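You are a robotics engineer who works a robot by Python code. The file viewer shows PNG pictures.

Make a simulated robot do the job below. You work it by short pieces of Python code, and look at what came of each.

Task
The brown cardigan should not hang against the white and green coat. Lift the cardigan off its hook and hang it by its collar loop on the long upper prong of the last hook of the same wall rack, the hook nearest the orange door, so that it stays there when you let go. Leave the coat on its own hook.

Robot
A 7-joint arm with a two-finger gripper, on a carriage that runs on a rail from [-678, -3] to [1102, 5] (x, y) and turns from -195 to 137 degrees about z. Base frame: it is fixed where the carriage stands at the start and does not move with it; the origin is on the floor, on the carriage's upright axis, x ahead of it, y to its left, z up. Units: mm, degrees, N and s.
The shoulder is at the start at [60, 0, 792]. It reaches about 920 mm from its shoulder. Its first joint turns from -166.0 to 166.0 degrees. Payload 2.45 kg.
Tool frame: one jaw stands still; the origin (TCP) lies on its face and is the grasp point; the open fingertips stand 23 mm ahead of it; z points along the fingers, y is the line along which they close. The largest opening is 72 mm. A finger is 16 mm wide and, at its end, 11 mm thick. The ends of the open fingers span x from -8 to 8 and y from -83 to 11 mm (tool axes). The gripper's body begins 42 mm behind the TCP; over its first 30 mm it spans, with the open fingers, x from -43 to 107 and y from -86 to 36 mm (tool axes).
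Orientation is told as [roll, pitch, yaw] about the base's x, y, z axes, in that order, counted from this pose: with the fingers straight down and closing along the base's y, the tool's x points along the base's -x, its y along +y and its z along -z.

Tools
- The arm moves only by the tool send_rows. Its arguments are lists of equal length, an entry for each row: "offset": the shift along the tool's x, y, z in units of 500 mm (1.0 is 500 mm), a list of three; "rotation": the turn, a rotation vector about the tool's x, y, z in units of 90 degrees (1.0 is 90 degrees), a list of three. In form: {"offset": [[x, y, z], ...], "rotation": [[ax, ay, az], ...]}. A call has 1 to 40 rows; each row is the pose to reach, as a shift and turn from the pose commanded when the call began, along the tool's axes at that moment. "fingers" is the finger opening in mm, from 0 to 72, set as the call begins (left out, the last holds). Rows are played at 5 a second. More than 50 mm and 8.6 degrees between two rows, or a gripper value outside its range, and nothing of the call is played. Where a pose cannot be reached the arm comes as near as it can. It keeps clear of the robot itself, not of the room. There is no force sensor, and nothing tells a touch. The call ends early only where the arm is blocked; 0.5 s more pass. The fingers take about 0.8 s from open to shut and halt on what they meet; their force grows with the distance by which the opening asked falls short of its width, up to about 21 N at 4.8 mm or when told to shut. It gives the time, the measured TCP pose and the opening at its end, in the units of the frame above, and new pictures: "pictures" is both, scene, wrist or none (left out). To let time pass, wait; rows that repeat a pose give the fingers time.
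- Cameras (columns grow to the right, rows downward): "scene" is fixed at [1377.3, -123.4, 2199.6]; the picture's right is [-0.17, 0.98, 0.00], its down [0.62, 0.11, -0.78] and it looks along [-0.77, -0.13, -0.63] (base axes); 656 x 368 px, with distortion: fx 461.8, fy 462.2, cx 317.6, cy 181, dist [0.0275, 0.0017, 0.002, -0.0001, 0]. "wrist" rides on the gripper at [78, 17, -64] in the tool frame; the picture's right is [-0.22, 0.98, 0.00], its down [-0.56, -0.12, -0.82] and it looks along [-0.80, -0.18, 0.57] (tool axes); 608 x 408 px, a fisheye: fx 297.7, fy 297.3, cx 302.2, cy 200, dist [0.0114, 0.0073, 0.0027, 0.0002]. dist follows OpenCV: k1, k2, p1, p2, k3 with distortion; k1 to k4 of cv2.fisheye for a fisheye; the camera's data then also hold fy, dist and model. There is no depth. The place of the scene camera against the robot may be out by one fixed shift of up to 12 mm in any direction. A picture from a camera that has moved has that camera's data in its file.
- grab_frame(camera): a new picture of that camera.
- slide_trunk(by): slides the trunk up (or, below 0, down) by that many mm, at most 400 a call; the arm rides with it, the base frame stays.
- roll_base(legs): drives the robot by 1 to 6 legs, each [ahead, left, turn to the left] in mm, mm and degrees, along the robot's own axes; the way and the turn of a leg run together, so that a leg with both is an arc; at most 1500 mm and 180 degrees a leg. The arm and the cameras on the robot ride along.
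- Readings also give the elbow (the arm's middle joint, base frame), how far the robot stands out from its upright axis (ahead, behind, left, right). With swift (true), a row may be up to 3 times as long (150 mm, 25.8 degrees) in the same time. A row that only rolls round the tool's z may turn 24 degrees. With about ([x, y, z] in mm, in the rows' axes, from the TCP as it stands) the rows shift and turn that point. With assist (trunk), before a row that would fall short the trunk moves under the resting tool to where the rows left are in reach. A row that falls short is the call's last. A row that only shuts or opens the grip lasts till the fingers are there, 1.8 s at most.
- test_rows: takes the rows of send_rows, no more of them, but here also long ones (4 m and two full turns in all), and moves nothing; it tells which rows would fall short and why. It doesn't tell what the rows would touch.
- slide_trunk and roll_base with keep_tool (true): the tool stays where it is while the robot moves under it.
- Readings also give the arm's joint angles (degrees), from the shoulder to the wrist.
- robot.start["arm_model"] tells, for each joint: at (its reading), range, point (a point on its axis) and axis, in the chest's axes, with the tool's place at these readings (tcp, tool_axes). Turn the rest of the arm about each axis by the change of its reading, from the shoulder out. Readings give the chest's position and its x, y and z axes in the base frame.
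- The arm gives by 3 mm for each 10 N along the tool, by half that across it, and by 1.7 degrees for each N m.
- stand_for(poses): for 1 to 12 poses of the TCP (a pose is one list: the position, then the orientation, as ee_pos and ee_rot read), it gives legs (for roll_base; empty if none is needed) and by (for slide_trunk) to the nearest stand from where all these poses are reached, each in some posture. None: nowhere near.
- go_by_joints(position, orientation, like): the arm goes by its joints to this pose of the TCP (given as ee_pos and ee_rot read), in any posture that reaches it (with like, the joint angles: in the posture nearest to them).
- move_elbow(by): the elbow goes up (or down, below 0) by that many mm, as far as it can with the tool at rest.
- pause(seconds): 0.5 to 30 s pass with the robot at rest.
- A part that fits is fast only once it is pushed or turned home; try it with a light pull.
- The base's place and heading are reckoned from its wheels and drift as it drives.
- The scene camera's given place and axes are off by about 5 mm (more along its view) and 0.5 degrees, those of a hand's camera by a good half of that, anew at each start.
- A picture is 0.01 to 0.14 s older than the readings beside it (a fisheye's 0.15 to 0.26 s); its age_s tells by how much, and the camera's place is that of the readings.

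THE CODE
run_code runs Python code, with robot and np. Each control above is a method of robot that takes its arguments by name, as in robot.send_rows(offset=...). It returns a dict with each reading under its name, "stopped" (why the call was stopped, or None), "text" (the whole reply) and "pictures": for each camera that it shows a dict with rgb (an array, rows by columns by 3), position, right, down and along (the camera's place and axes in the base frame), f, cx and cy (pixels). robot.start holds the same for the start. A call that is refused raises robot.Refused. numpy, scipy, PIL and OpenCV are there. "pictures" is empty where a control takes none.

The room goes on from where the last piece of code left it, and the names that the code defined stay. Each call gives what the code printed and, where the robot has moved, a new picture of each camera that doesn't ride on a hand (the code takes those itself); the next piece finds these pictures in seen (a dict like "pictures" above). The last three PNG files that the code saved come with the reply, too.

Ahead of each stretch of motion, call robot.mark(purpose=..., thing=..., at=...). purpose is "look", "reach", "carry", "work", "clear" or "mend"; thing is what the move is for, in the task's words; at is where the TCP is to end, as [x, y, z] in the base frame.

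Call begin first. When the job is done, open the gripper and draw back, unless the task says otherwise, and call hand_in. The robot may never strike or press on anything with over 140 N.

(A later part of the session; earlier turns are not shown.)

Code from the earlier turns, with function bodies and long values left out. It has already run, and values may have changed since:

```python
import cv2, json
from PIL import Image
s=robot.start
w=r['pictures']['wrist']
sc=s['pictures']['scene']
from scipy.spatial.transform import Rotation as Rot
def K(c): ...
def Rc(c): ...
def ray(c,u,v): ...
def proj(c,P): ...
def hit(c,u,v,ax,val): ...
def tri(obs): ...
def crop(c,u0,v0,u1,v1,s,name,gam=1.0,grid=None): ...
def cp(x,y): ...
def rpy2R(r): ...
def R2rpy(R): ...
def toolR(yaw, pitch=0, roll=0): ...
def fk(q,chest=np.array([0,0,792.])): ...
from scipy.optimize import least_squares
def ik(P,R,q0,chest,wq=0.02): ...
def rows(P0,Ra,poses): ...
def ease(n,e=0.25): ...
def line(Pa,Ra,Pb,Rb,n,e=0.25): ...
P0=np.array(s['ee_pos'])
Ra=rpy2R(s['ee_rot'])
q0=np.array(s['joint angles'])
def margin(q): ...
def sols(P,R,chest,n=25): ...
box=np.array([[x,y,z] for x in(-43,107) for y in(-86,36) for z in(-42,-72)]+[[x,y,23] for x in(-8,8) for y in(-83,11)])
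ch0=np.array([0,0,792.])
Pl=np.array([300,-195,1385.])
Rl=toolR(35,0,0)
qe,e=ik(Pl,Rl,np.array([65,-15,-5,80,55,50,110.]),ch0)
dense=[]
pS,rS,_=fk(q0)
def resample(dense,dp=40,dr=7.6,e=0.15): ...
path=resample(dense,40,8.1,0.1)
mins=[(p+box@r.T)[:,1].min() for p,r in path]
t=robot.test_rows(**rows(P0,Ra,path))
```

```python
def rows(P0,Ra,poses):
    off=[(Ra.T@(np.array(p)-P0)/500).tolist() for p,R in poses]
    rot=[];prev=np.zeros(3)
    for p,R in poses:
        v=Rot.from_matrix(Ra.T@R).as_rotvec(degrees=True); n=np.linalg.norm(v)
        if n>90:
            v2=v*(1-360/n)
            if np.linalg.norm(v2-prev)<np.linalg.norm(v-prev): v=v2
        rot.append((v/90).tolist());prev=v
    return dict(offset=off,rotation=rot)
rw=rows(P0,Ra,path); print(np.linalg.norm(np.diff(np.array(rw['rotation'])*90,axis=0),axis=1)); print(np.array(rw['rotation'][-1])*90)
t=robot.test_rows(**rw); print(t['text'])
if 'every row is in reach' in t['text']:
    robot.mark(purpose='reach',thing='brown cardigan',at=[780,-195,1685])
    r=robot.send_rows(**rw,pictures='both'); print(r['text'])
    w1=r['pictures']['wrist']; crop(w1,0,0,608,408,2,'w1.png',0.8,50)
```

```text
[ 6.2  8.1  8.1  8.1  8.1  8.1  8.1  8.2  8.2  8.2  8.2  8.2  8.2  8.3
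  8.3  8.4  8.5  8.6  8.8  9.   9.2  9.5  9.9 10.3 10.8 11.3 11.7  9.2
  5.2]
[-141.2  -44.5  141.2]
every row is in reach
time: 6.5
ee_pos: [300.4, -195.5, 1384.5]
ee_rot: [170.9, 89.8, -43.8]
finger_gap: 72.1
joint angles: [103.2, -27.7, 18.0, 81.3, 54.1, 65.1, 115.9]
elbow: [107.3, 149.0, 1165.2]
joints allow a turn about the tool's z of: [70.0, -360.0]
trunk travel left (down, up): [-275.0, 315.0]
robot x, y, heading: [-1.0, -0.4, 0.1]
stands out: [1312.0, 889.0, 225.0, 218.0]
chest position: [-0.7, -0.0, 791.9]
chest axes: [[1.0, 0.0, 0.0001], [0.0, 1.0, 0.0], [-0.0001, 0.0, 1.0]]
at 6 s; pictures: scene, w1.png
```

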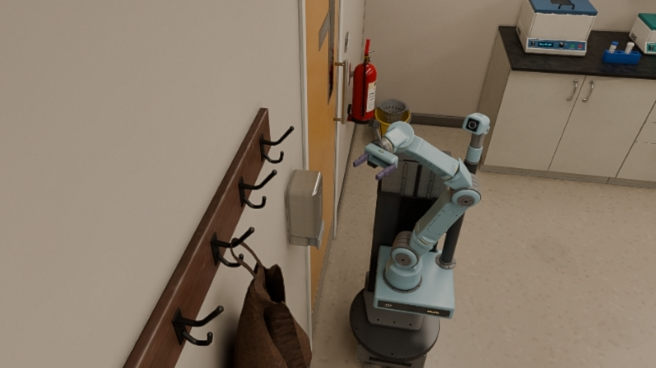

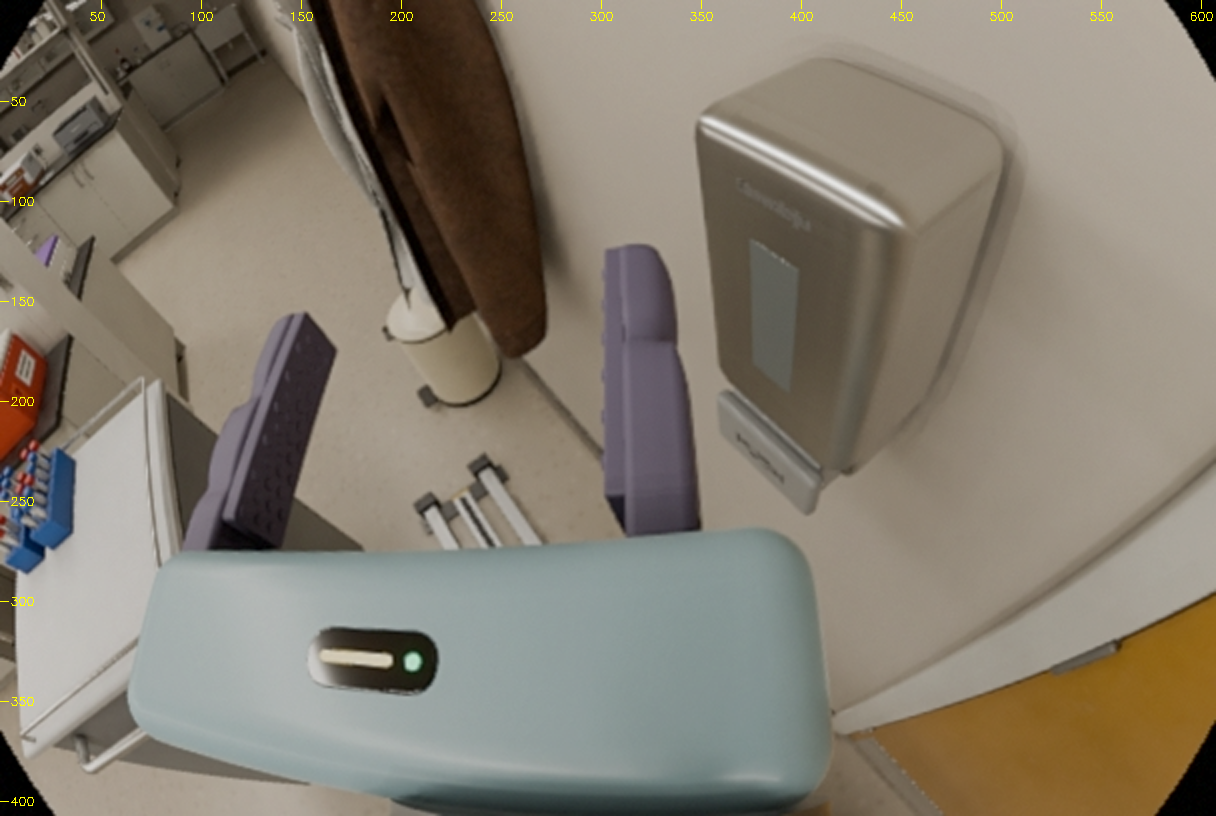

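```python
r=robot.slide_trunk(by=305); print(r['text'])
w2=robot.grab_frame(camera='wrist')['pictures']['wrist']; crop(w2,0,0,608,408,2,'w2.png',0.8,50)
print(w2['position'],w2['age_s'])
```

```text
time: 10.7
ee_pos: [300.5, -193.8, 1688.6]
ee_rot: [129.1, 89.8, -85.5]
finger_gap: 72.1
joint angles: [104.9, -27.9, 18.4, 81.3, 54.9, 66.3, 115.0]
elbow: [114.5, 150.9, 1470.6]
trunk travel left (down, up): [-580.0, 10.0]
robot x, y, heading: [-1.0, -0.4, 0.1]
stands out: [1312.0, 889.0, 225.0, 219.0]
chest position: [1.1, -0.5, 1096.7]
chest axes: [[1.0, 0.0, 0.0], [0.0, 1.0, 0.0], [0.0, 0.0, 1.0]]
[ 235.9 -173.8 1765.3] 0.224
at 11 s; pictures: scene, w2.png
```

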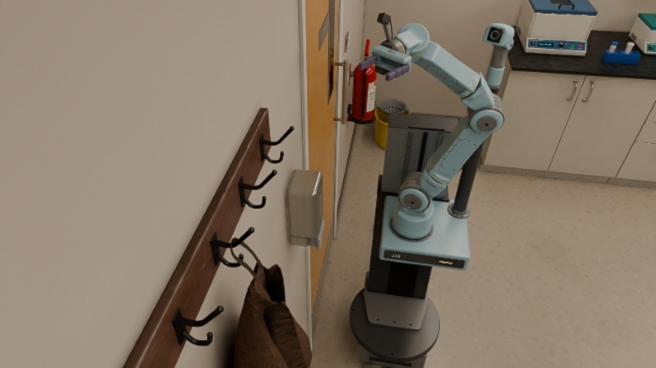

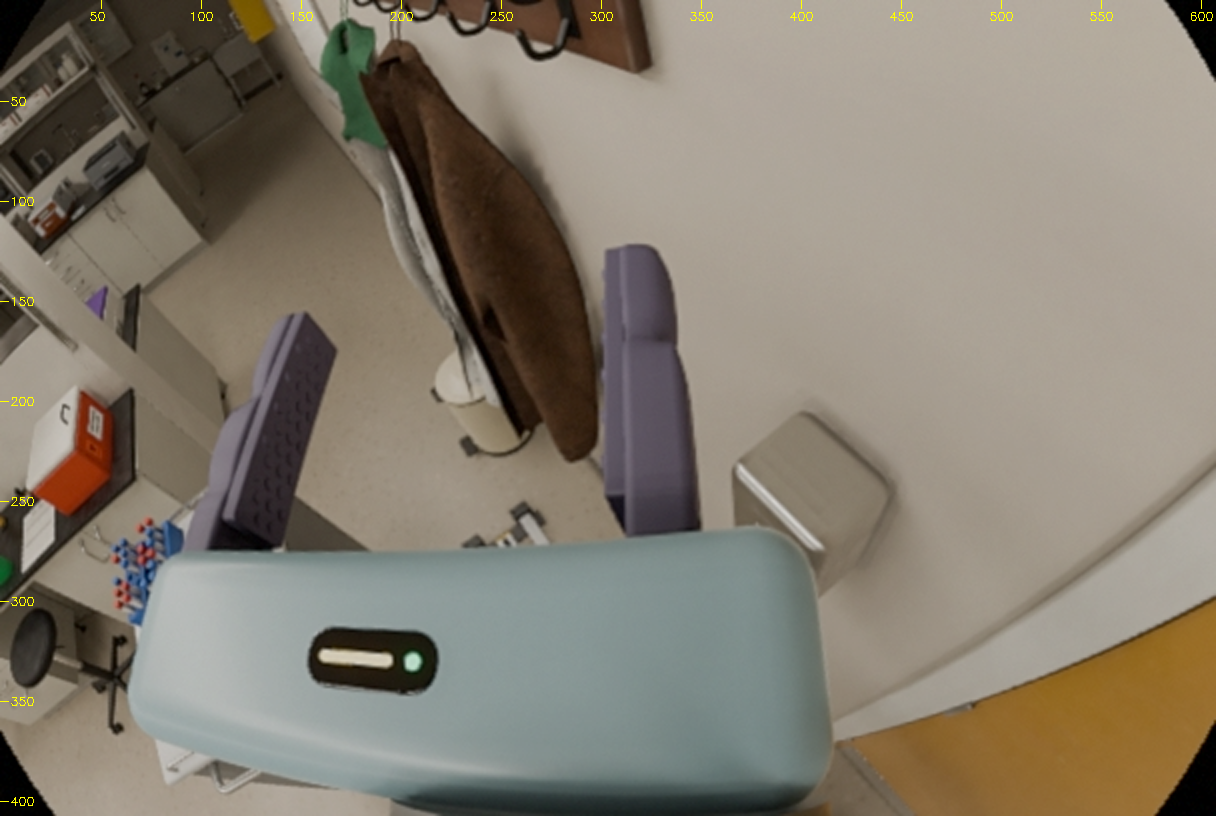

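```python
crop(w2,160,0,340,80,7,'a.png',0.7,10)
sc2=seen['scene']
crop(sc2,230,100,310,215,9,'b.png',0.7,10)
print(tri([(w2,259,16.5),(sc,281.7,152.3)]))
print(tri([(w2,325,34),(sc,270.5,147)]))
print(tri([(w1,255,178),(w2,287,231)]))
```

```text
(array([ 614.2, -332.2, 1639.7]), [1.6, 1.6])
(array([ 544.7, -379.7, 1603.3]), [2.5, 2.5])
(array([ 781.3, -252.3,  905.8]), [6.3, 6.3])
at 11 s; pictures: a.png, b.png
```

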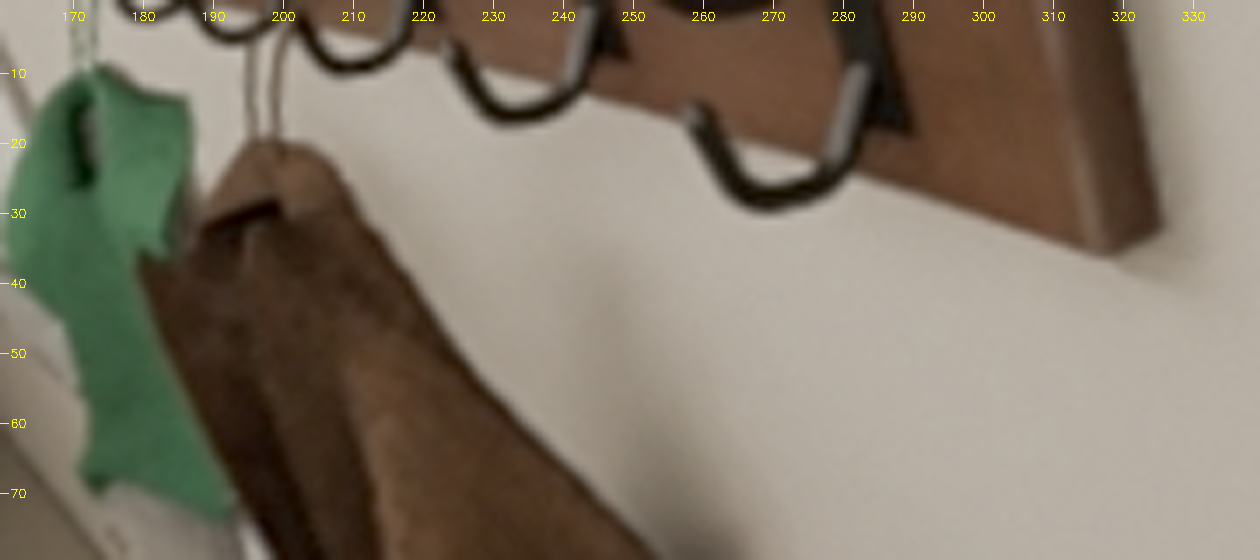

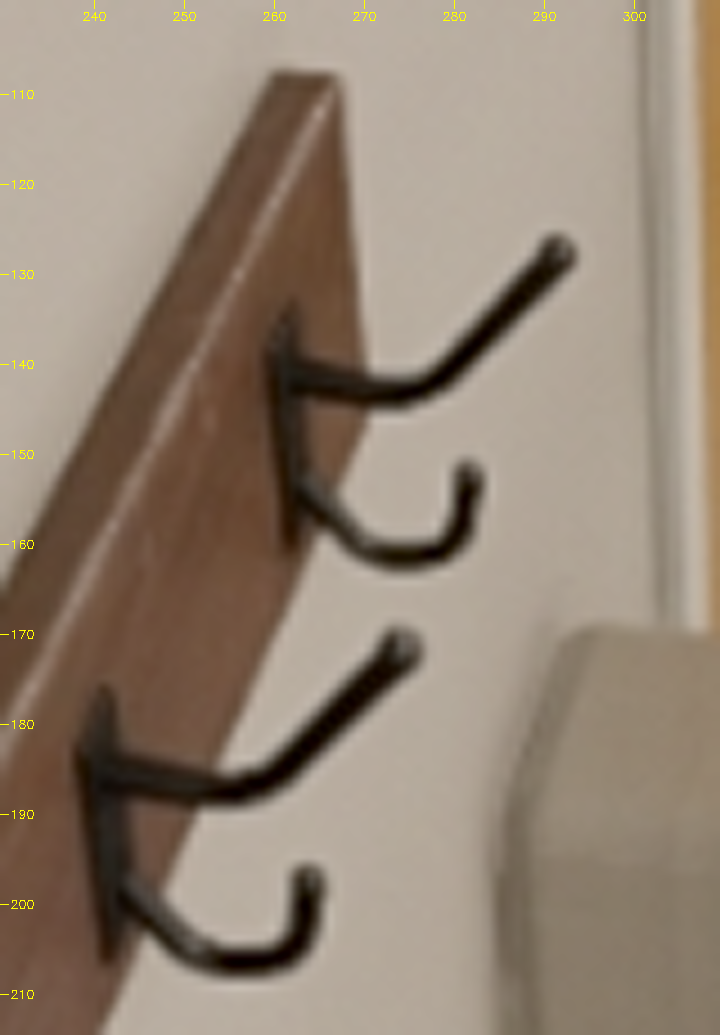

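```python
r=robot.roll_base(legs=[[270,0,0]]); print(r['text'])
w3=robot.grab_frame(camera='wrist')['pictures']['wrist']; crop(w3,0,0,608,408,2,'w3.png',0.8,50)
sc3=r['pictures']['scene']; r3=r
r=robot.roll_base(legs=[[220,0,0]]); print(r['text'])
w4=robot.grab_frame(camera='wrist')['pictures']['wrist']; crop(w4,0,0,608,408,2,'w4.png',0.8,50)
sc4=r['pictures']['scene']; r4=r
```

```text
time: 13.0
ee_pos: [566.0, -192.6, 1689.2]
ee_rot: [129.9, 89.8, -84.7]
finger_gap: 72.1
joint angles: [104.9, -27.9, 18.4, 81.2, 54.9, 66.3, 115.1]
elbow: [377.4, 149.5, 1471.4]
trunk travel left (down, up): [-579.0, 11.0]
robot x, y, heading: [267.5, -1.8, 0.2]
stands out: [1046.0, 1155.0, 225.0, 219.0]
chest position: [265.2, 1.2, 1096.6]
chest axes: [[1.0, 0.0014, 0.0002], [-0.0014, 1.0, 0.0], [-0.0002, 0.0, 1.0]]
time: 15.0
ee_pos: [788.7, -192.4, 1689.7]
ee_rot: [123.0, 89.8, -91.7]
finger_gap: 72.1
joint angles: [104.9, -27.9, 18.4, 81.2, 54.9, 66.3, 115.1]
elbow: [600.7, 153.4, 1474.8]
trunk travel left (down, up): [-579.0, 11.0]
robot x, y, heading: [488.8, 6.2, 0.3]
stands out: [823.0, 1378.0, 225.0, 219.0]
chest position: [488.2, 1.6, 1096.8]
chest axes: [[1.0, -0.0001, -0.0001], [0.0001, 1.0, 0.0], [0.0001, 0.0, 1.0]]
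at 15 s; pictures: scene, w3.png, w4.png
```

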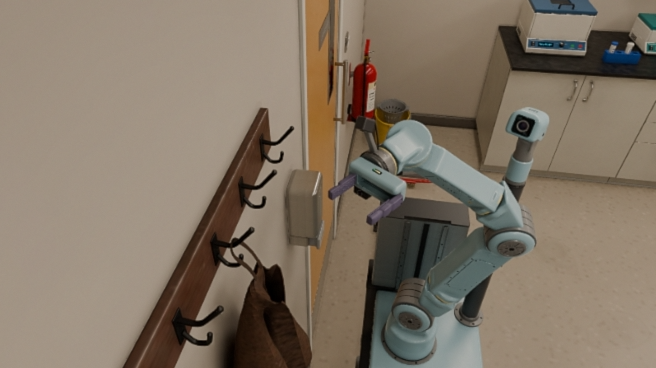

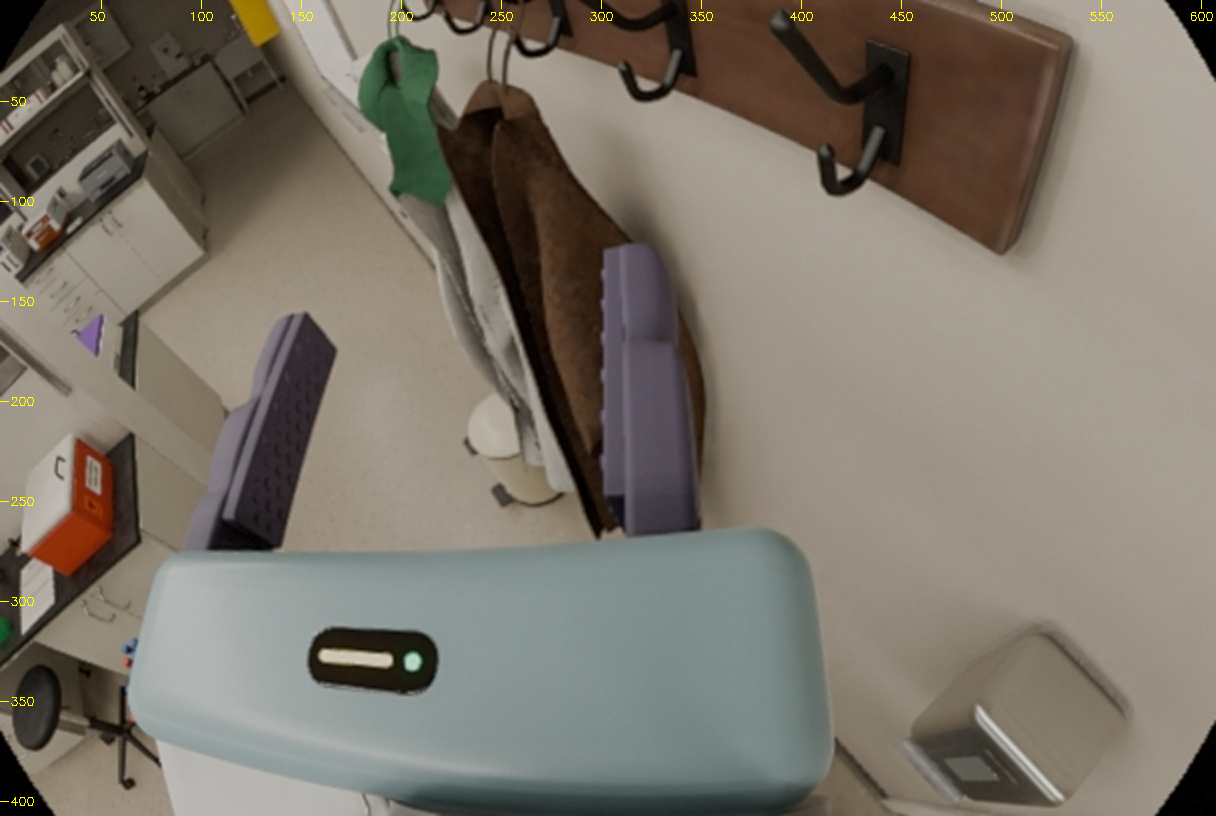

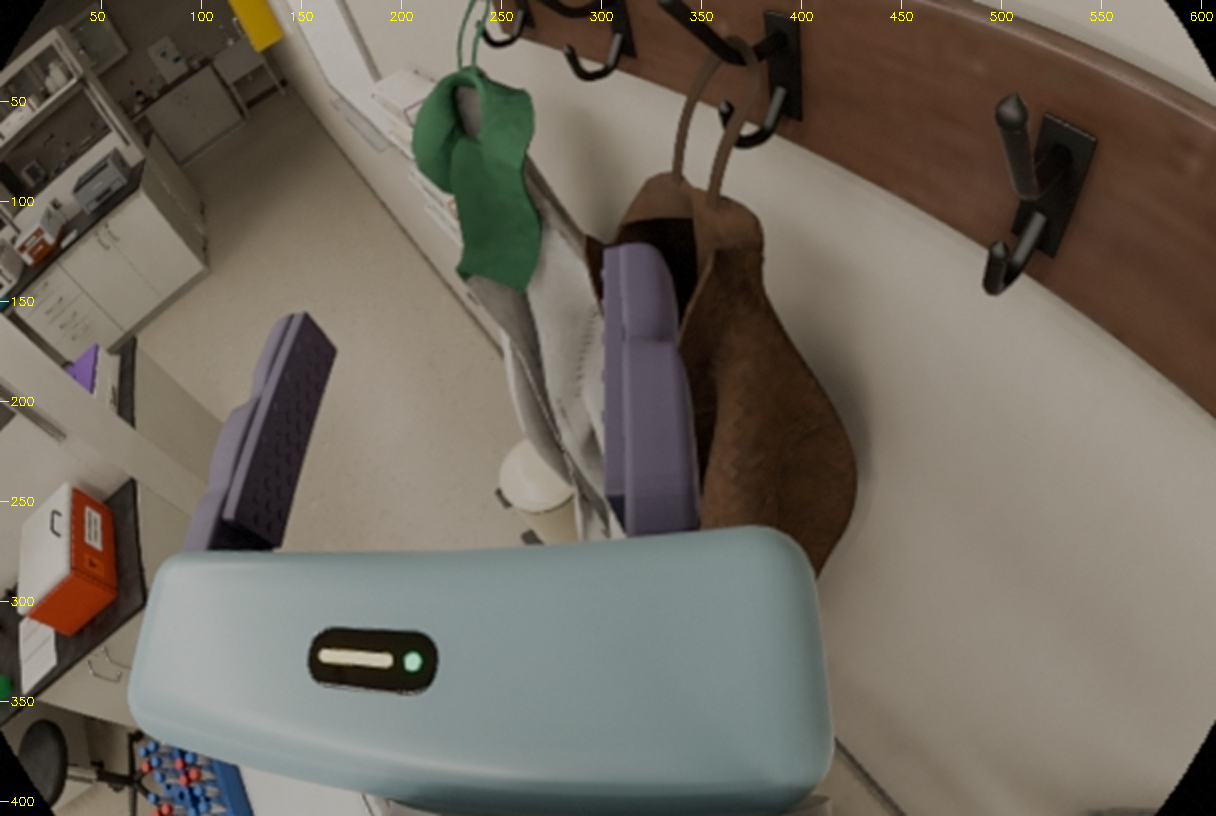

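```python
crop(w4,285,0,415,140,7,'a.png',0.6,10)
crop(w3,215,0,345,80,8,'b.png',0.6,10)
im1=crop(w3,375,0,465,110,6,'c.png',0.6,10); im2=crop(w4,475,40,565,150,6,'c.png',0.6,10)
Image.fromarray(np.hstack([im1,im2])).save('c.png')
print(proj(sc4,[r4['ee_pos']]))
```

```text
[[337.6 195.9]]
at 15 s; pictures: a.png, b.png, c.png
```

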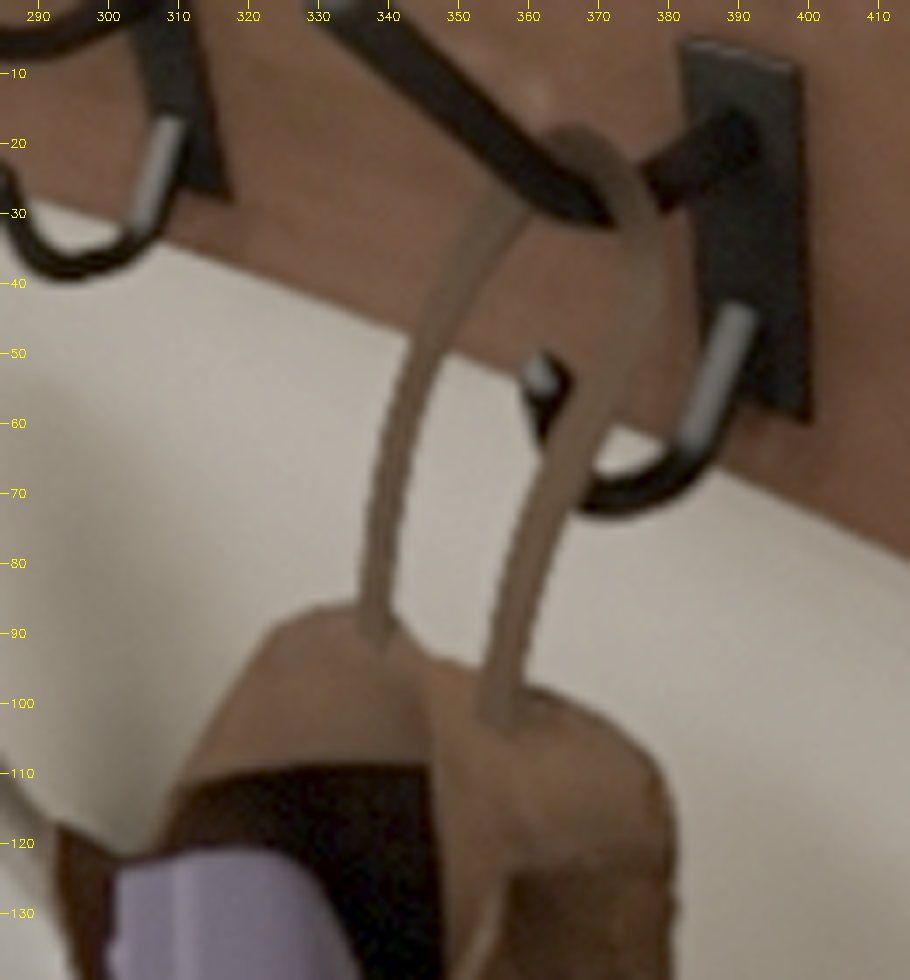

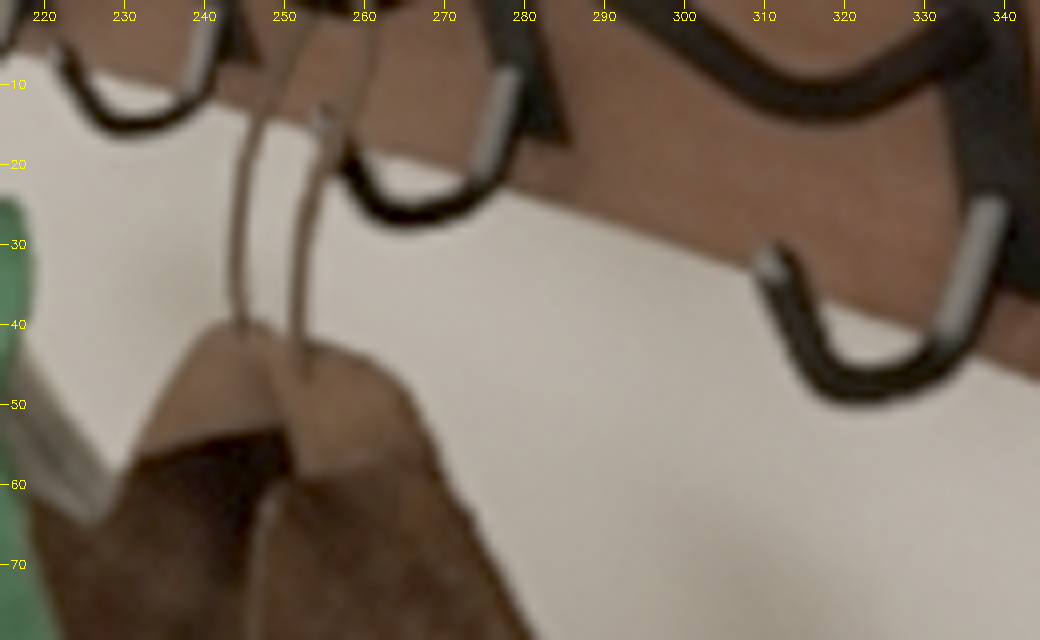

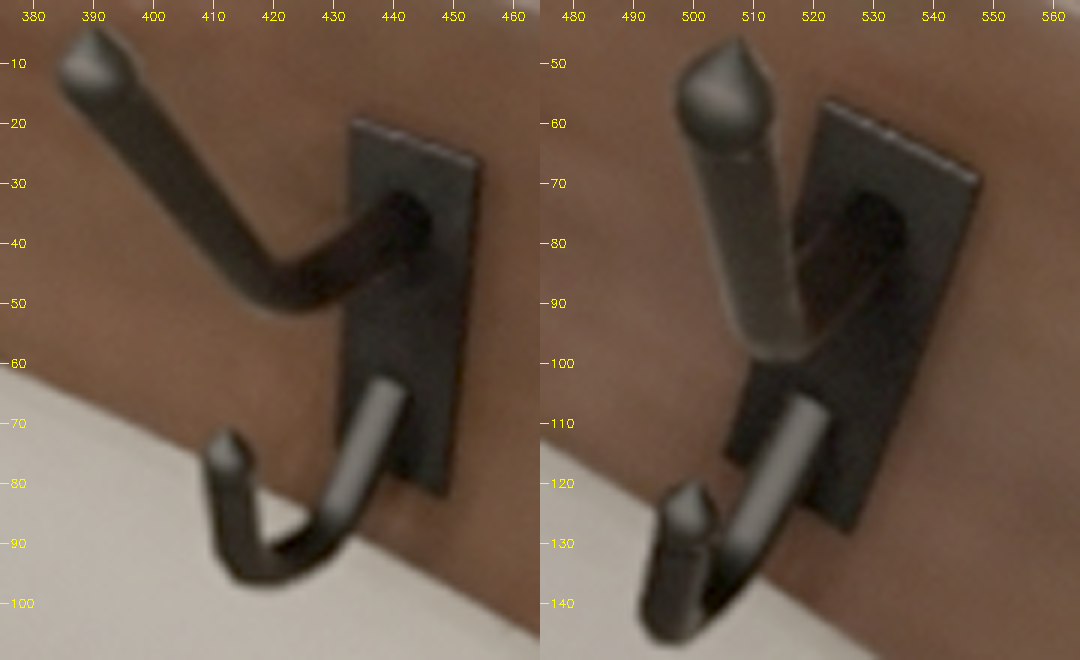

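```python
feat=['tip','low','root','TL','TR','BR']
OB=[(w3,0,'tip',390.5,11),(w3,0,'low',412.5,75.5),(w3,0,'root',441.5,37),(w3,0,'TL',433,19.5),(w3,0,'TR',454.5,26),(w3,0,'BR',449,82),
(sc,0,'tip',291.3,127.8),(sc,0,'low',281.5,152.7),(w2,0,'low',258.8,16.5),(w2,0,'BR',290,18.5),
(w4,1,'tip',505.3,56.5),(w4,1,'low',499,125.5),(w4,1,'root',530,77.5),(w4,1,'TL',522,56),(w4,1,'TR',548,69),(w4,1,'BR',526.5,128.5),
(w3,1,'low',310.8,32.8),(sc,1,'tip',274,171.8),(sc,1,'low',263.8,197.3),(w2,1,'low',224,7),
(w4,2,'low',362.3,53.5),(w4,2,'root',389,19),(w4,2,'TL',382,5),(w4,2,'TR',399,8.5),(w4,2,'BR',400.5,60),(w3,2,'BR',285.5,17.5),
(sc,2,'tip',251,229.3),(sc,2,'low',240.7,256.2),(sc,3,'tip',219.8,308.8),(sc,3,'low',209.5,335),(w4,3,'BR',318,28.5),(w3,3,'low',222,7)]
def adj(c,dp,dr):
    c2=dict(c); R=Rc(c); c2['position']=c['position']+(R@dp if c['model']=='fisheye' else dp)
    R=R@Rot.from_rotvec(dr,degrees=True).as_matrix(); c2['right'],c2['down'],c2['along']=R.T; return c2
def unpack(x): return x[:18].reshape(6,3),x[18:20],x[20:23],x[23:26],x[26:29],x[29:32],x[32:38].reshape(2,3)
def fix(c,x):
    F,d,sp,sr,wp,wr,ex=unpack(x)
    if c['model']!='fisheye': return adj(c,sp,sr)
    c2=adj(c,wp,wr)
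    if c is w2: c2['position']=c2['position']+ex[0]
    if c is w3: c2['position']=c2['position']+ex[1]
    return c2
def res(x):
    F,d,sp,sr,wp,wr,ex=unpack(x); o=[]
    for c,i,f,u,v in OB: o+=list((proj(fix(c,x),F[feat.index(f)]+i*np.array([d[0],d[1],0]))[0]-[u,v])/0.5)
    return np.r_[o,sp/8,sr/0.5,wp/2.5,wr/0.3,ex.ravel()/2]
x0=np.r_[[614,-310,1703,614,-332,1640,614,-375,1662,622,-375,1675,606,-375,1675,606,-375,1620],[143,0],np.zeros(18)]
o=least_squares(res,x0); X=o.x; F,d,sp,sr,wp,wr,ex=unpack(X)
print(dict(zip(feat,F)),d,sp,sr,wp,wr,ex); print((res(X)[:2*len(OB)]*.5).reshape(-1,2).T)
SC=fix(sc,X);W3=fix(w3,X);W4=fix(w4,X)
print('foot far ',tri([(W4,338.5,91),(W3,245,41),(SC,255.3,278)]))
print('foot near',tri([(W4,356,103),(W3,252,46),(SC,259,263)]))
print('top',tri([(W4,366,20),(SC,233,239)]))
crop(sc4,310,110,430,235,7,'a.png',0.7,10)
```

```text
{'tip': array([ 637.3, -316.3, 1693.1]), 'low': array([ 637.9, -339.6, 1630.6]), 'root': array([ 637.9, -378.9, 1653.8]), 'TL': array([ 649.1, -381.9, 1665.4]), 'TR': array([ 627.8, -382.1, 1666.1]), 'BR': array([ 627.4, -381.3, 1610.3])} [141.1   0.8] [  5.1  -5.5 -12.4] [-0.5 -0.3  0.2] [-0.4 -0.1 -1.3] [-0.  -0.1 -0.1] [[-0.7  0.1 -1.5]
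 [ 0.9  0.5 -1.1]]
[[-0.2 -0.4 -0.   0.3  0.1 -0.   0.  -0.   0.1  0.   0.4  0.1 -0.2 -0.2
   0.   0.1  0.4 -0.  -0.1 -0.1 -0.2  0.2 -0.1 -0.1 -0.1  0.2  0.2 -0.
  -0.  -0.  -0.3 -0.1]
 [ 0.4  0.1 -0.7 -0.3 -0.1  0.3 -0.  -0.1 -0.2  0.3 -0.3 -0.2  0.6  0.4
  -0.1 -0.2  0.4 -0.   0.3  0.2  0.2 -0.  -0.2  0.2 -0.1  0.2  0.2 -0.3
   0.2 -0.2 -0.3 -0.3]]
foot far  (array([ 932. , -313.2, 1595.1]), [0.9, 0.1, 0.8])
foot near (array([ 903.1, -312.5, 1595.5]), [2.2, 1.8, 3.9])
top (array([ 917.8, -346.4, 1664. ]), [1.2, 1.2])
at 15 s; pictures: a.png
```

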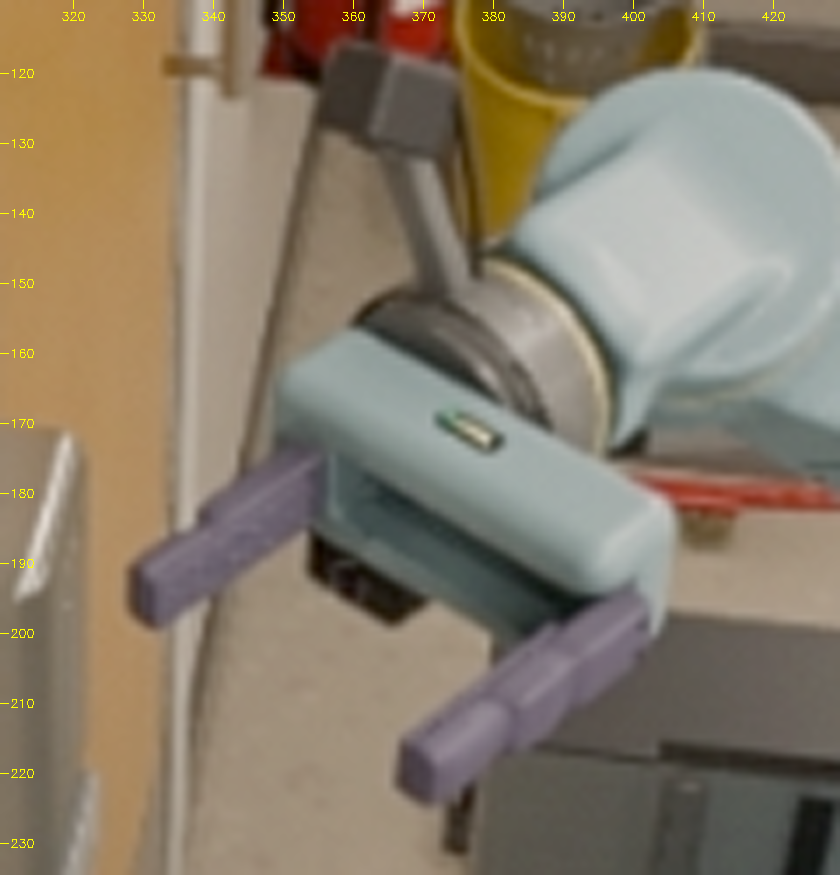

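```python
def pose(r): return np.array(r['ee_pos']),rpy2R(r['ee_rot'])
def fingerpts(gap=72):
    return [np.array([[x,y,23] for x,y in((-8,a),(8,a),(8,b),(-8,b))]) for a,b in((0,11),(-gap,-gap-11))]
def over(c,cc,polys,u0,v0,u1,v1,s,name=None,gam=.7,col=(0,255,0),closed=True):
    im=crop(c,u0,v0,u1,v1,s,'/tmp/_t.png',gam,10).copy()
    for P in polys:
        q=(proj(cc,P)-[u0-.5,v0-.5])*s
        if len(q)==1: cv2.circle(im,tuple(q[0].astype(int).tolist()),3,col,1)
        else: cv2.polylines(im,[q.astype(np.int32)],closed,col,1)
    if name: Image.fromarray(im).save(name)
    return im
ims=[]
for rr,c in((r4,sc4),(r3,sc3)):
    p,R=pose(rr); u,v=proj(SC,p)[0].astype(int)
    ims.append(over(c,SC,[p+f@R.T for f in fingerpts()],u-20,v-25,u+50,v+40,9))
Image.fromarray(np.hstack(ims)).save('a.png')
p,R=pose(r4); over(w4,W4,[p+f@R.T for f in fingerpts()],110,100,360,280,4,'b.png')
```

```text
at 15 s; pictures: a.png, _t.png, b.png
```

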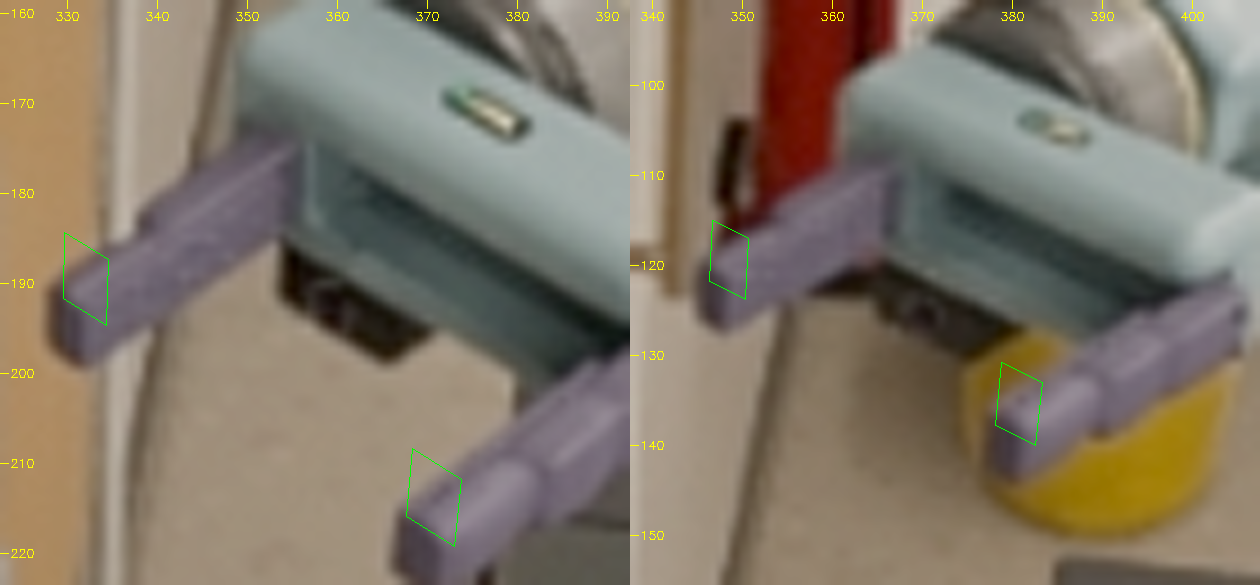

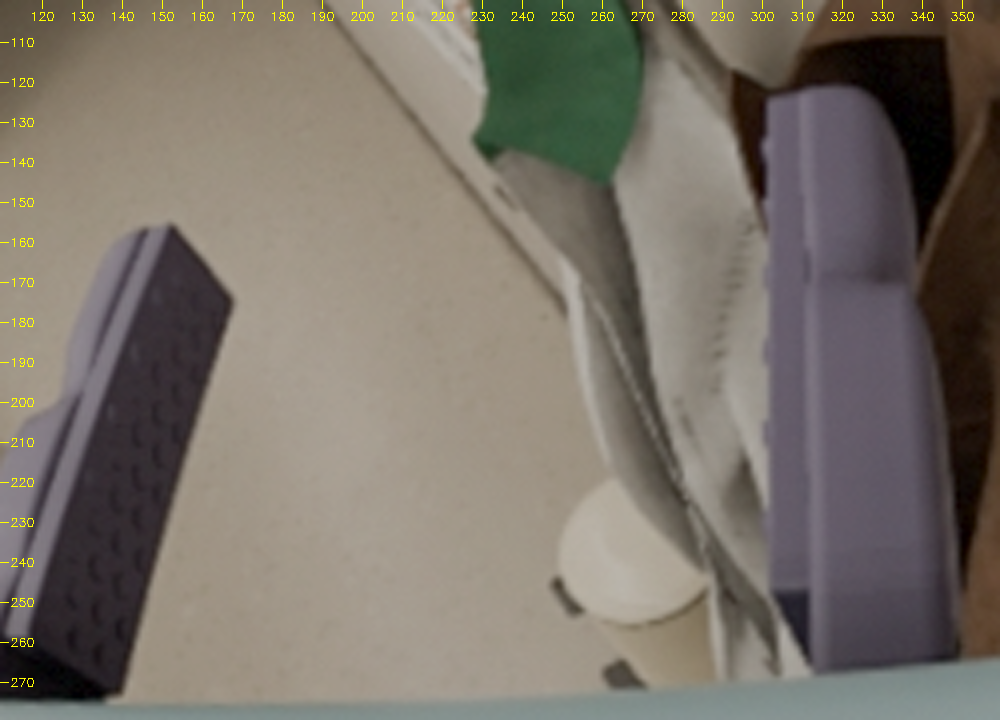

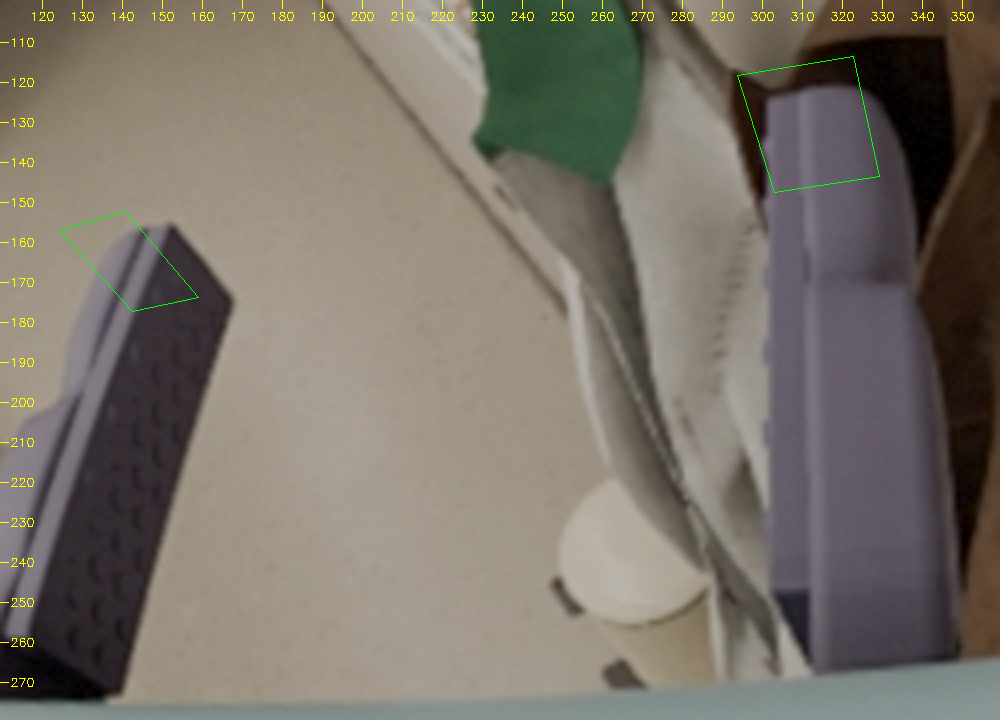

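```python
for c,rr in((w,s),(w3,r3),(w4,r4)):
    p,R=pose(rr); print(R.T@(c['position']-p), np.round((R.T@Rc(c))[:,2]*100,1))
TO=[(sc4,r4,[0,5.5,22],330.5,195,.8),(sc4,r4,[0,-77.5,22],369.3,220,.8),(sc3,r3,[0,5.5,22],347.5,123,.8),(sc3,r3,[0,-77.5,22],380.3,139.5,.8)]
WO=[([8,0,23],301.5,124),([8,-72,23],152.5,155.3),([-8,-72,23],168,174.5)]
def nomw(p,R):
    c=dict(w4); p4,R4=pose(r4); Rl_=R4.T@Rc(w4); c['position']=p+R@np.array([78,17,-64.]); c['right'],c['down'],c['along']=(R@Rl_).T; return c
cN=nomw(np.zeros(3),np.eye(3))
def fix(c,x):
    F,d,sp,sr,wp,wr,ex=unpack(x)
    if c['model']!='fisheye': return adj(c,sp,sr)
    c2=adj(c,wp,wr)
    if c is w2: c2['position']=c2['position']+ex[0]
    if c is w3: c2['position']=c2['position']+ex[1]
    if c is w4: c2['position']=c2['position']+x[38:41]
    return c2
def res2(x):
    o=list(res(x))
    for c,rr,pt,u,v,sg in TO:
        p,R=pose(rr); o+=list((proj(fix(c,x),p+R@np.array(pt))[0]-[u,v])/sg)
    for pt,u,v in WO: o+=list((proj(fix(cN,x),pt)[0]-[u,v])/1.5)
    return np.r_[o,x[38:41]/1.5]
o=least_squares(res2,np.r_[X[:38],0,0,0]); X=o.x; F,d,sp,sr,wp,wr,ex=unpack(X)
print(dict(zip(feat,F)),d,'\n',sp,sr,wp,wr,ex,X[38:]); print((res2(X)[:2*len(OB)]*.5).reshape(-1,2).T); print(res2(X)[-17:])
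SC=fix(sc,X);W3=fix(w3,X);W4=fix(w4,X)
print('foot far ',tri([(W4,338.5,91),(W3,245,41),(SC,255.3,278)]))
print('foot near',tri([(W4,356,103),(W3,252,46),(SC,259,263)]))
print('top',tri([(W4,366,20),(SC,233,239)]))
def curve(cA,ptsA,others):
    out=[]
    for u,v in ptsA:
        o_,d_=ray(cA,u,v); ts=np.arange(200,340,0.5); P=o_+ts[:,None]*d_; e=0
        for cB,pl in others:
            pl=np.array(pl,float); dn=np.vstack([np.linspace(a,b,30) for a,b in zip(pl[:-1],pl[1:])])
            q=proj(cB,P); e=e+np.min(np.linalg.norm(q[:,None]-dn[None],axis=2),axis=1)**2
        i=np.argmin(e); out.append(P[i]); print('   ',(u,v),P[i],round(float(np.sqrt(e[i])),2))
    return np.array(out)
far=curve(W4,[(357,28),(350,38),(344,50),(340.5,65),(338.7,80),(338.5,90)],[(SC,[(231,242),(230.7,247),(232.5,253),(237,258.5),(243,263.5),(250,270),(255.3,277.5)]),(W3,[(252,3),(249,9),(245.7,17),(244.3,27),(244.5,41)])])
near=curve(W4,[(376,30),(376.5,40),(372,52),(366,65),(360,80),(357,92),(356,102)],[(SC,[(236,239),(241,242),(247,246.5),(252,252),(257,259),(260,264)]),(W3,[(260.5,2),(259,9),(256,17),(253,27),(252,36),(252,46)])])
```

```text
[ 79.9  15.6 -63.8] [-80.  -17.9  57.2]
[ 76.9  20.8 -63.3] [-80.1 -17.8  57.2]
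[ 75.9  19.  -63.5] [-80.  -17.8  57.3]
{'tip': array([ 633.3, -313.8, 1699.4]), 'low': array([ 633.9, -336.8, 1637.6]), 'root': array([ 634.1, -375.9, 1660.5]), 'TL': array([ 645.2, -379. , 1672. ]), 'TR': array([ 624.1, -379.1, 1672.6]), 'BR': array([ 623.8, -378.4, 1617.4])} [140.    0.9] 
 [-4.8 -5.3 -8.6] [-0.5 -0.2 -0. ] [-0.6  0.2 -6. ] [ 0.  -0.1 -0.2] [[0.1 0.3 0.2]
 [0.8 0.5 0.4]] [-2.1  0.2  1.6]
[[-0.2 -0.4  0.   0.3  0.1 -0.   0.1 -0.1  0.1 -0.   0.5  0.1 -0.2 -0.2
   0.   0.1  0.3  0.  -0.1 -0.1 -0.3  0.2 -0.1 -0.1 -0.1  0.2  0.2 -0.1
  -0.  -0.2 -0.2 -0.1]
 [ 0.3  0.2 -0.7 -0.3 -0.1  0.3  0.2 -0.  -0.3  0.2 -0.4 -0.1  0.6  0.4
  -0.1 -0.2  0.4  0.1  0.3  0.1  0.2  0.  -0.2  0.3 -0.1  0.3  0.3 -0.3
   0.2 -0.3 -0.3 -0.3]]
[ 0.3 -0.7  0.3 -0.7  0.2  0.1 -0.4  0.  -0.4 -0.2 -0.2 -0.4  0.8  0.6
 -1.4  0.1  1.1]
foot far  (array([ 925.5, -310.4, 1602.4]), [0.8, 0.2, 0.5])
foot near (array([ 896.8, -309.8, 1602.7]), [2.1, 1.7, 3.7])
top (array([ 911.6, -343.4, 1670.6]), [1.2, 1.2])
    (357, 28) [ 925.7 -342.7 1658.3] 2.72
    (350, 38) [ 929.2 -335.6 1649.4] 1.1
    (344, 50) [ 929.9 -327.  1639.6] 1.0
    (340.5, 65) [ 928.2 -318.9 1627. ] 0.71
    (338.7, 80) [ 927.  -313.1 1612.9] 0.55
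    (338.5, 90) [ 925.6 -310.  1603.1] 0.71
    (376, 30) [ 902.7 -344.6 1661.8] 3.23
    (376.5, 40) [ 898.9 -340.5 1654.5] 0.31
    (372, 52) [ 897.7 -332.9 1645.7] 0.62
    (366, 65) [ 898.2 -324.8 1635.6] 0.71
    (360, 80) [ 899.3 -316.9 1622.8] 0.81
    (357, 92) [ 899.7 -312.2 1611.7] 0.82
    (356, 102) [ 898.3 -308.5 1602.7] 1.83
at 15 s; pictures: none, as the robot has not moved
```

```python
print('near collar notch',tri([(W4,357,124),(W3,249,61)]))
print('near collar back',tri([(W4,379,111),(W3,266,48)]))
print('near collar back low',tri([(W4,381,122),(W3,268,57)]))
print('far collar front',tri([(W4,311,112),(W3,231,57)]))
print('collar inside',tri([(W4,346,109),(W3,250,53)]))
print('far lapel',tri([(W4,293,117),(W3,218,62)]))
for px in [(276,264),(265,268),(283,301),(271,298)]:
    for xx in (850,880,950): print(px,hit(SC,*px,0,xx),proj(W4,hit(SC,*px,0,xx))[0],proj(W3,hit(SC,*px,0,xx))[0])
# prong centre lines of hook 1 from the scene picture and wrist picture 3
up=np.array([hit(SC,u,v,0,634) for u,v in[(262,141.5),(268,142.7),(273,143.3),(277,142.3),(280,139.7),(286,133.3),(291.3,127.8)]]);print(up)
lo=np.array([hit(SC,u,v,0,634) for u,v in[(263,153.5),(267,157.5),(270,160.3),(274,161.5),(278,161),(280.5,158.5),(281.5,152.7)]]);print(lo)
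print(np.array([hit(W3,u,v,0,634) for u,v in[(441,37),(430,43.5),(422,47.5),(417,43),(405,28),(390.5,11)]]))
print(np.array([hit(W3,u,v,0,634) for u,v in[(439,64),(431,84),(425,91),(418,93.5),(413.5,88),(412.5,75.5)]]))
```

```text
near collar notch (array([ 885.4, -294.7, 1588.9]), [2.6, 2.6])
near collar back (array([ 880.6, -321.2, 1595.2]), [0.7, 0.7])
near collar back low (array([ 878. , -319.7, 1582.6]), [0.6, 0.6])
far collar front (array([ 944.6, -284.8, 1580.7]), [0.9, 0.9])
collar inside (array([ 916.1, -308.5, 1584.4]), [0.3, 0.3])
far lapel (array([ 949.7, -264.6, 1582.5]), [0.5, 0.5])
(276, 264) [ 850.  -299.  1551.5] [386.3 171.3] [271.4  86.5]
(276, 264) [ 880.  -289.2 1588.2] [355.  132.6] [248.4  62.5]
(276, 264) [ 950.  -266.4 1673.9] [269.2  37.7] [196.8  11. ]
(265, 268) [ 850.  -320.5 1536.2] [401.1 169.7] [286.5  88.1]
(265, 268) [ 880.  -309.5 1573.8] [371.9 133.4] [263.3  64.4]
(265, 268) [ 950.  -283.8 1661.5] [289.4  41.9] [210.4  13. ]
(283, 301) [ 850.  -291.5 1445.1] [380.4 229.8] [285.9 141.4]
(283, 301) [ 880.  -282.2 1487.9] [357.  199.9] [264.9 117.1]
(283, 301) [ 950.  -260.4 1587.9] [288.  115.4] [214.6  60.3]
(271, 298) [ 850.  -315.1 1449. ] [394.2 217.1] [297.  132.4]
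(271, 298) [ 880.  -304.4 1491.6] [371.2 187.3] [275.7 108.5]
(271, 298) [ 950.  -279.4 1591. ] [302.4 104.1] [224.3  52.9]
[[ 634.  -375.8 1660.5]
 [ 634.  -363.5 1659.1]
 [ 634.  -353.1 1658.8]
 [ 634.  -344.6 1662.3]
 [ 634.  -338.  1669.4]
 [ 634.  -325.  1686.1]
 [ 634.  -313.7 1700.1]]
[[ 634.  -376.1 1630.6]
 [ 634.  -368.3 1621.4]
 [ 634.  -362.4 1614.9]
 [ 634.  -354.  1612.9]
 [ 634.  -345.3 1615.3]
 [ 634.  -339.6 1622.5]
 [ 634.  -336.6 1637.6]]
[[ 634.  -375.  1660.2]
 [ 634.  -359.5 1659.1]
 [ 634.  -348.8 1659.1]
 [ 634.  -342.4 1665.3]
 [ 634.  -328.6 1682.2]
 [ 634.  -314.7 1699.2]]
[[ 634.  -374.7 1633.6]
 [ 634.  -364.5 1616.6]
 [ 634.  -356.  1612.9]
 [ 634.  -345.8 1615.1]
 [ 634.  -339.2 1624.1]
 [ 634.  -337.4 1637.4]]
at 15 s; pictures: none, as the robot has not moved
```

```python
p,R=pose(r4)
print('cam housing',proj(SC,p+R@np.array([88,19,-71.])),'wrist',proj(SC,p+R@np.array([0,0,-181.6])),'flange',proj(SC,p+R@np.array([0,0,-90.])))
def dens(pl,step=2):
    return np.vstack([np.linspace(a,b,max(2,int(np.linalg.norm(b-a)/step))) for a,b in zip(pl[:-1],pl[1:])])
UP=dens(np.array([[634,-376,1660.3],[634,-351,1659],[634,-344,1663],[634,-314,1699.5]]))
LO=dens(np.array([[634,-375,1632],[634,-364,1616],[634,-355,1613],[634,-345.5,1615.2],[634,-339.4,1623],[634,-337,1637.5]]))
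HD=np.array([140,0.9,0])
def dbox(P,lo,hi): return np.linalg.norm(np.maximum(np.maximum(np.array(lo)-P,P-np.array(hi)),0),axis=1)
def dcap(P,a,b,rad):
    a=np.array(a,float);b=np.array(b,float);t=np.clip((P-a)@(b-a)/max(1e-9,(b-a)@(b-a)),0,1);return np.linalg.norm(P-a-t[:,None]*(b-a),axis=1)-rad
def clear(p,R,gap):
    H=np.vstack([np.vstack([UP,LO])+i*HD for i in range(4)]); Q=(H-p)@R
    o={}
    o['fix']=dbox(Q,[-8,0,-42],[8,11.5,23]).min()-3.5
    o['mov']=dbox(Q,[-8,-gap-12,-42],[8,-gap,23]).min()-4
    o['palm']=dbox(Q,[-43,-86,-72],[25,22,-42]).min()-5
    o['cam']=min(dcap(Q,[88,19,-71],[88,19,-71],23).min(),dcap(Q,[88,19,-80],[30,8,-95],12).min())-5.5
    o['wrist']=min(dcap(Q,[0,0,-100],[0,0,-170],40).min(),dcap(Q,[0,0,-181],[0,0,-181],55).min())-5
    o['board']=(p+R@np.array([88,19,-71.]))[1]-23+378
    return {k:round(float(v)) for k,v in o.items()}
LOOP=dens(np.array([[897.5,-309,1602.5],[899.5,-312.2,1611.7],[899.3,-316.9,1622.8],[898.2,-324.8,1635.6],[897.7,-332.9,1645.7],[898.9,-340.5,1654.5],[904,-344,1664],[913,-345,1669],[922,-344,1664],[926,-342,1658],[929.2,-335.6,1649.4],[929.9,-327,1639.6],[928.2,-318.9,1627],[927,-313.1,1612.9],[925.6,-310,1603]]),1)
def strands(p,R):
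    Q=(LOOP-p)@R; m=np.abs(Q[:,0])<8; n=LOOP[:,0]<913
    return [ (round(Q[m&k][:,1].max()+2.3,1),round(Q[m&k][:,2].mean(),1)) if (m&k).any() else None for k in (n,~n)]
def attip(T,yaw,pitch,roll):
    R=toolR(yaw,pitch,roll); return np.array(T,float)-23*R[:,2],R
for a in [([868,-303,1622],42,0,8),([888,-317,1618],38,0,12),([900,-322,1617],33,0,15),([914,-323,1617],27,0,17),([926,-324,1617],22,0,18),([936,-325,1617],20,0,18)]:
    p,R=attip(*a); print(a,p,clear(p,R,36),strands(p,R))
```

```text
cam housing [[364.6 124.4]] wrist [[407.4 145.4]] flange [[376.5 166.5]]
([868, -303, 1622], 42, 0, 8) [ 850.9 -287.6 1622. ] {'fix': 53, 'mov': 58, 'palm': 60, 'cam': 22, 'wrist': 71, 'board': 92} [(np.float64(-5.6), np.float64(55.9)), (np.float64(-25.0), np.float64(78.4))]
([888, -317, 1618], 38, 0, 12) [ 869.9 -302.8 1618. ] {'fix': 29, 'mov': 41, 'palm': 54, 'cam': 2, 'wrist': 53, 'board': 67} [(np.float64(-4.4), np.float64(31.2)), (np.float64(-21.6), np.float64(54.9))]
([900, -322, 1617], 33, 0, 15) [ 880.7 -309.5 1617. ] {'fix': 17, 'mov': 37, 'palm': 48, 'cam': -2, 'wrist': 41, 'board': 50} [(np.float64(-2.2), np.float64(18.7)), (np.float64(-17.1), np.float64(43.7))]
([914, -323, 1617], 27, 0, 17) [ 893.5 -312.6 1617. ] {'fix': 3, 'mov': 39, 'palm': 48, 'cam': 8, 'wrist': 33, 'board': 36} [(np.float64(2.3), np.float64(6.2)), (np.float64(-10.1), np.float64(32.3))]
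([926, -324, 1617], 22, 0, 18) [ 904.7 -315.4 1617. ] {'fix': 1, 'mov': 43, 'palm': 52, 'cam': 21, 'wrist': 25, 'board': 24} [(np.float64(4.0), np.float64(-5.3)), (np.float64(-6.1), np.float64(21.5))]
([936, -325, 1617], 20, 0, 18) [ 914.4 -317.1 1617. ] {'fix': 3, 'mov': 45, 'palm': 43, 'cam': 31, 'wrist': 23, 'board': 20} [(np.float64(5.2), np.float64(-15.1)), (np.float64(-3.7), np.float64(11.7))]
at 15 s; pictures: none, as the robot has not moved
```

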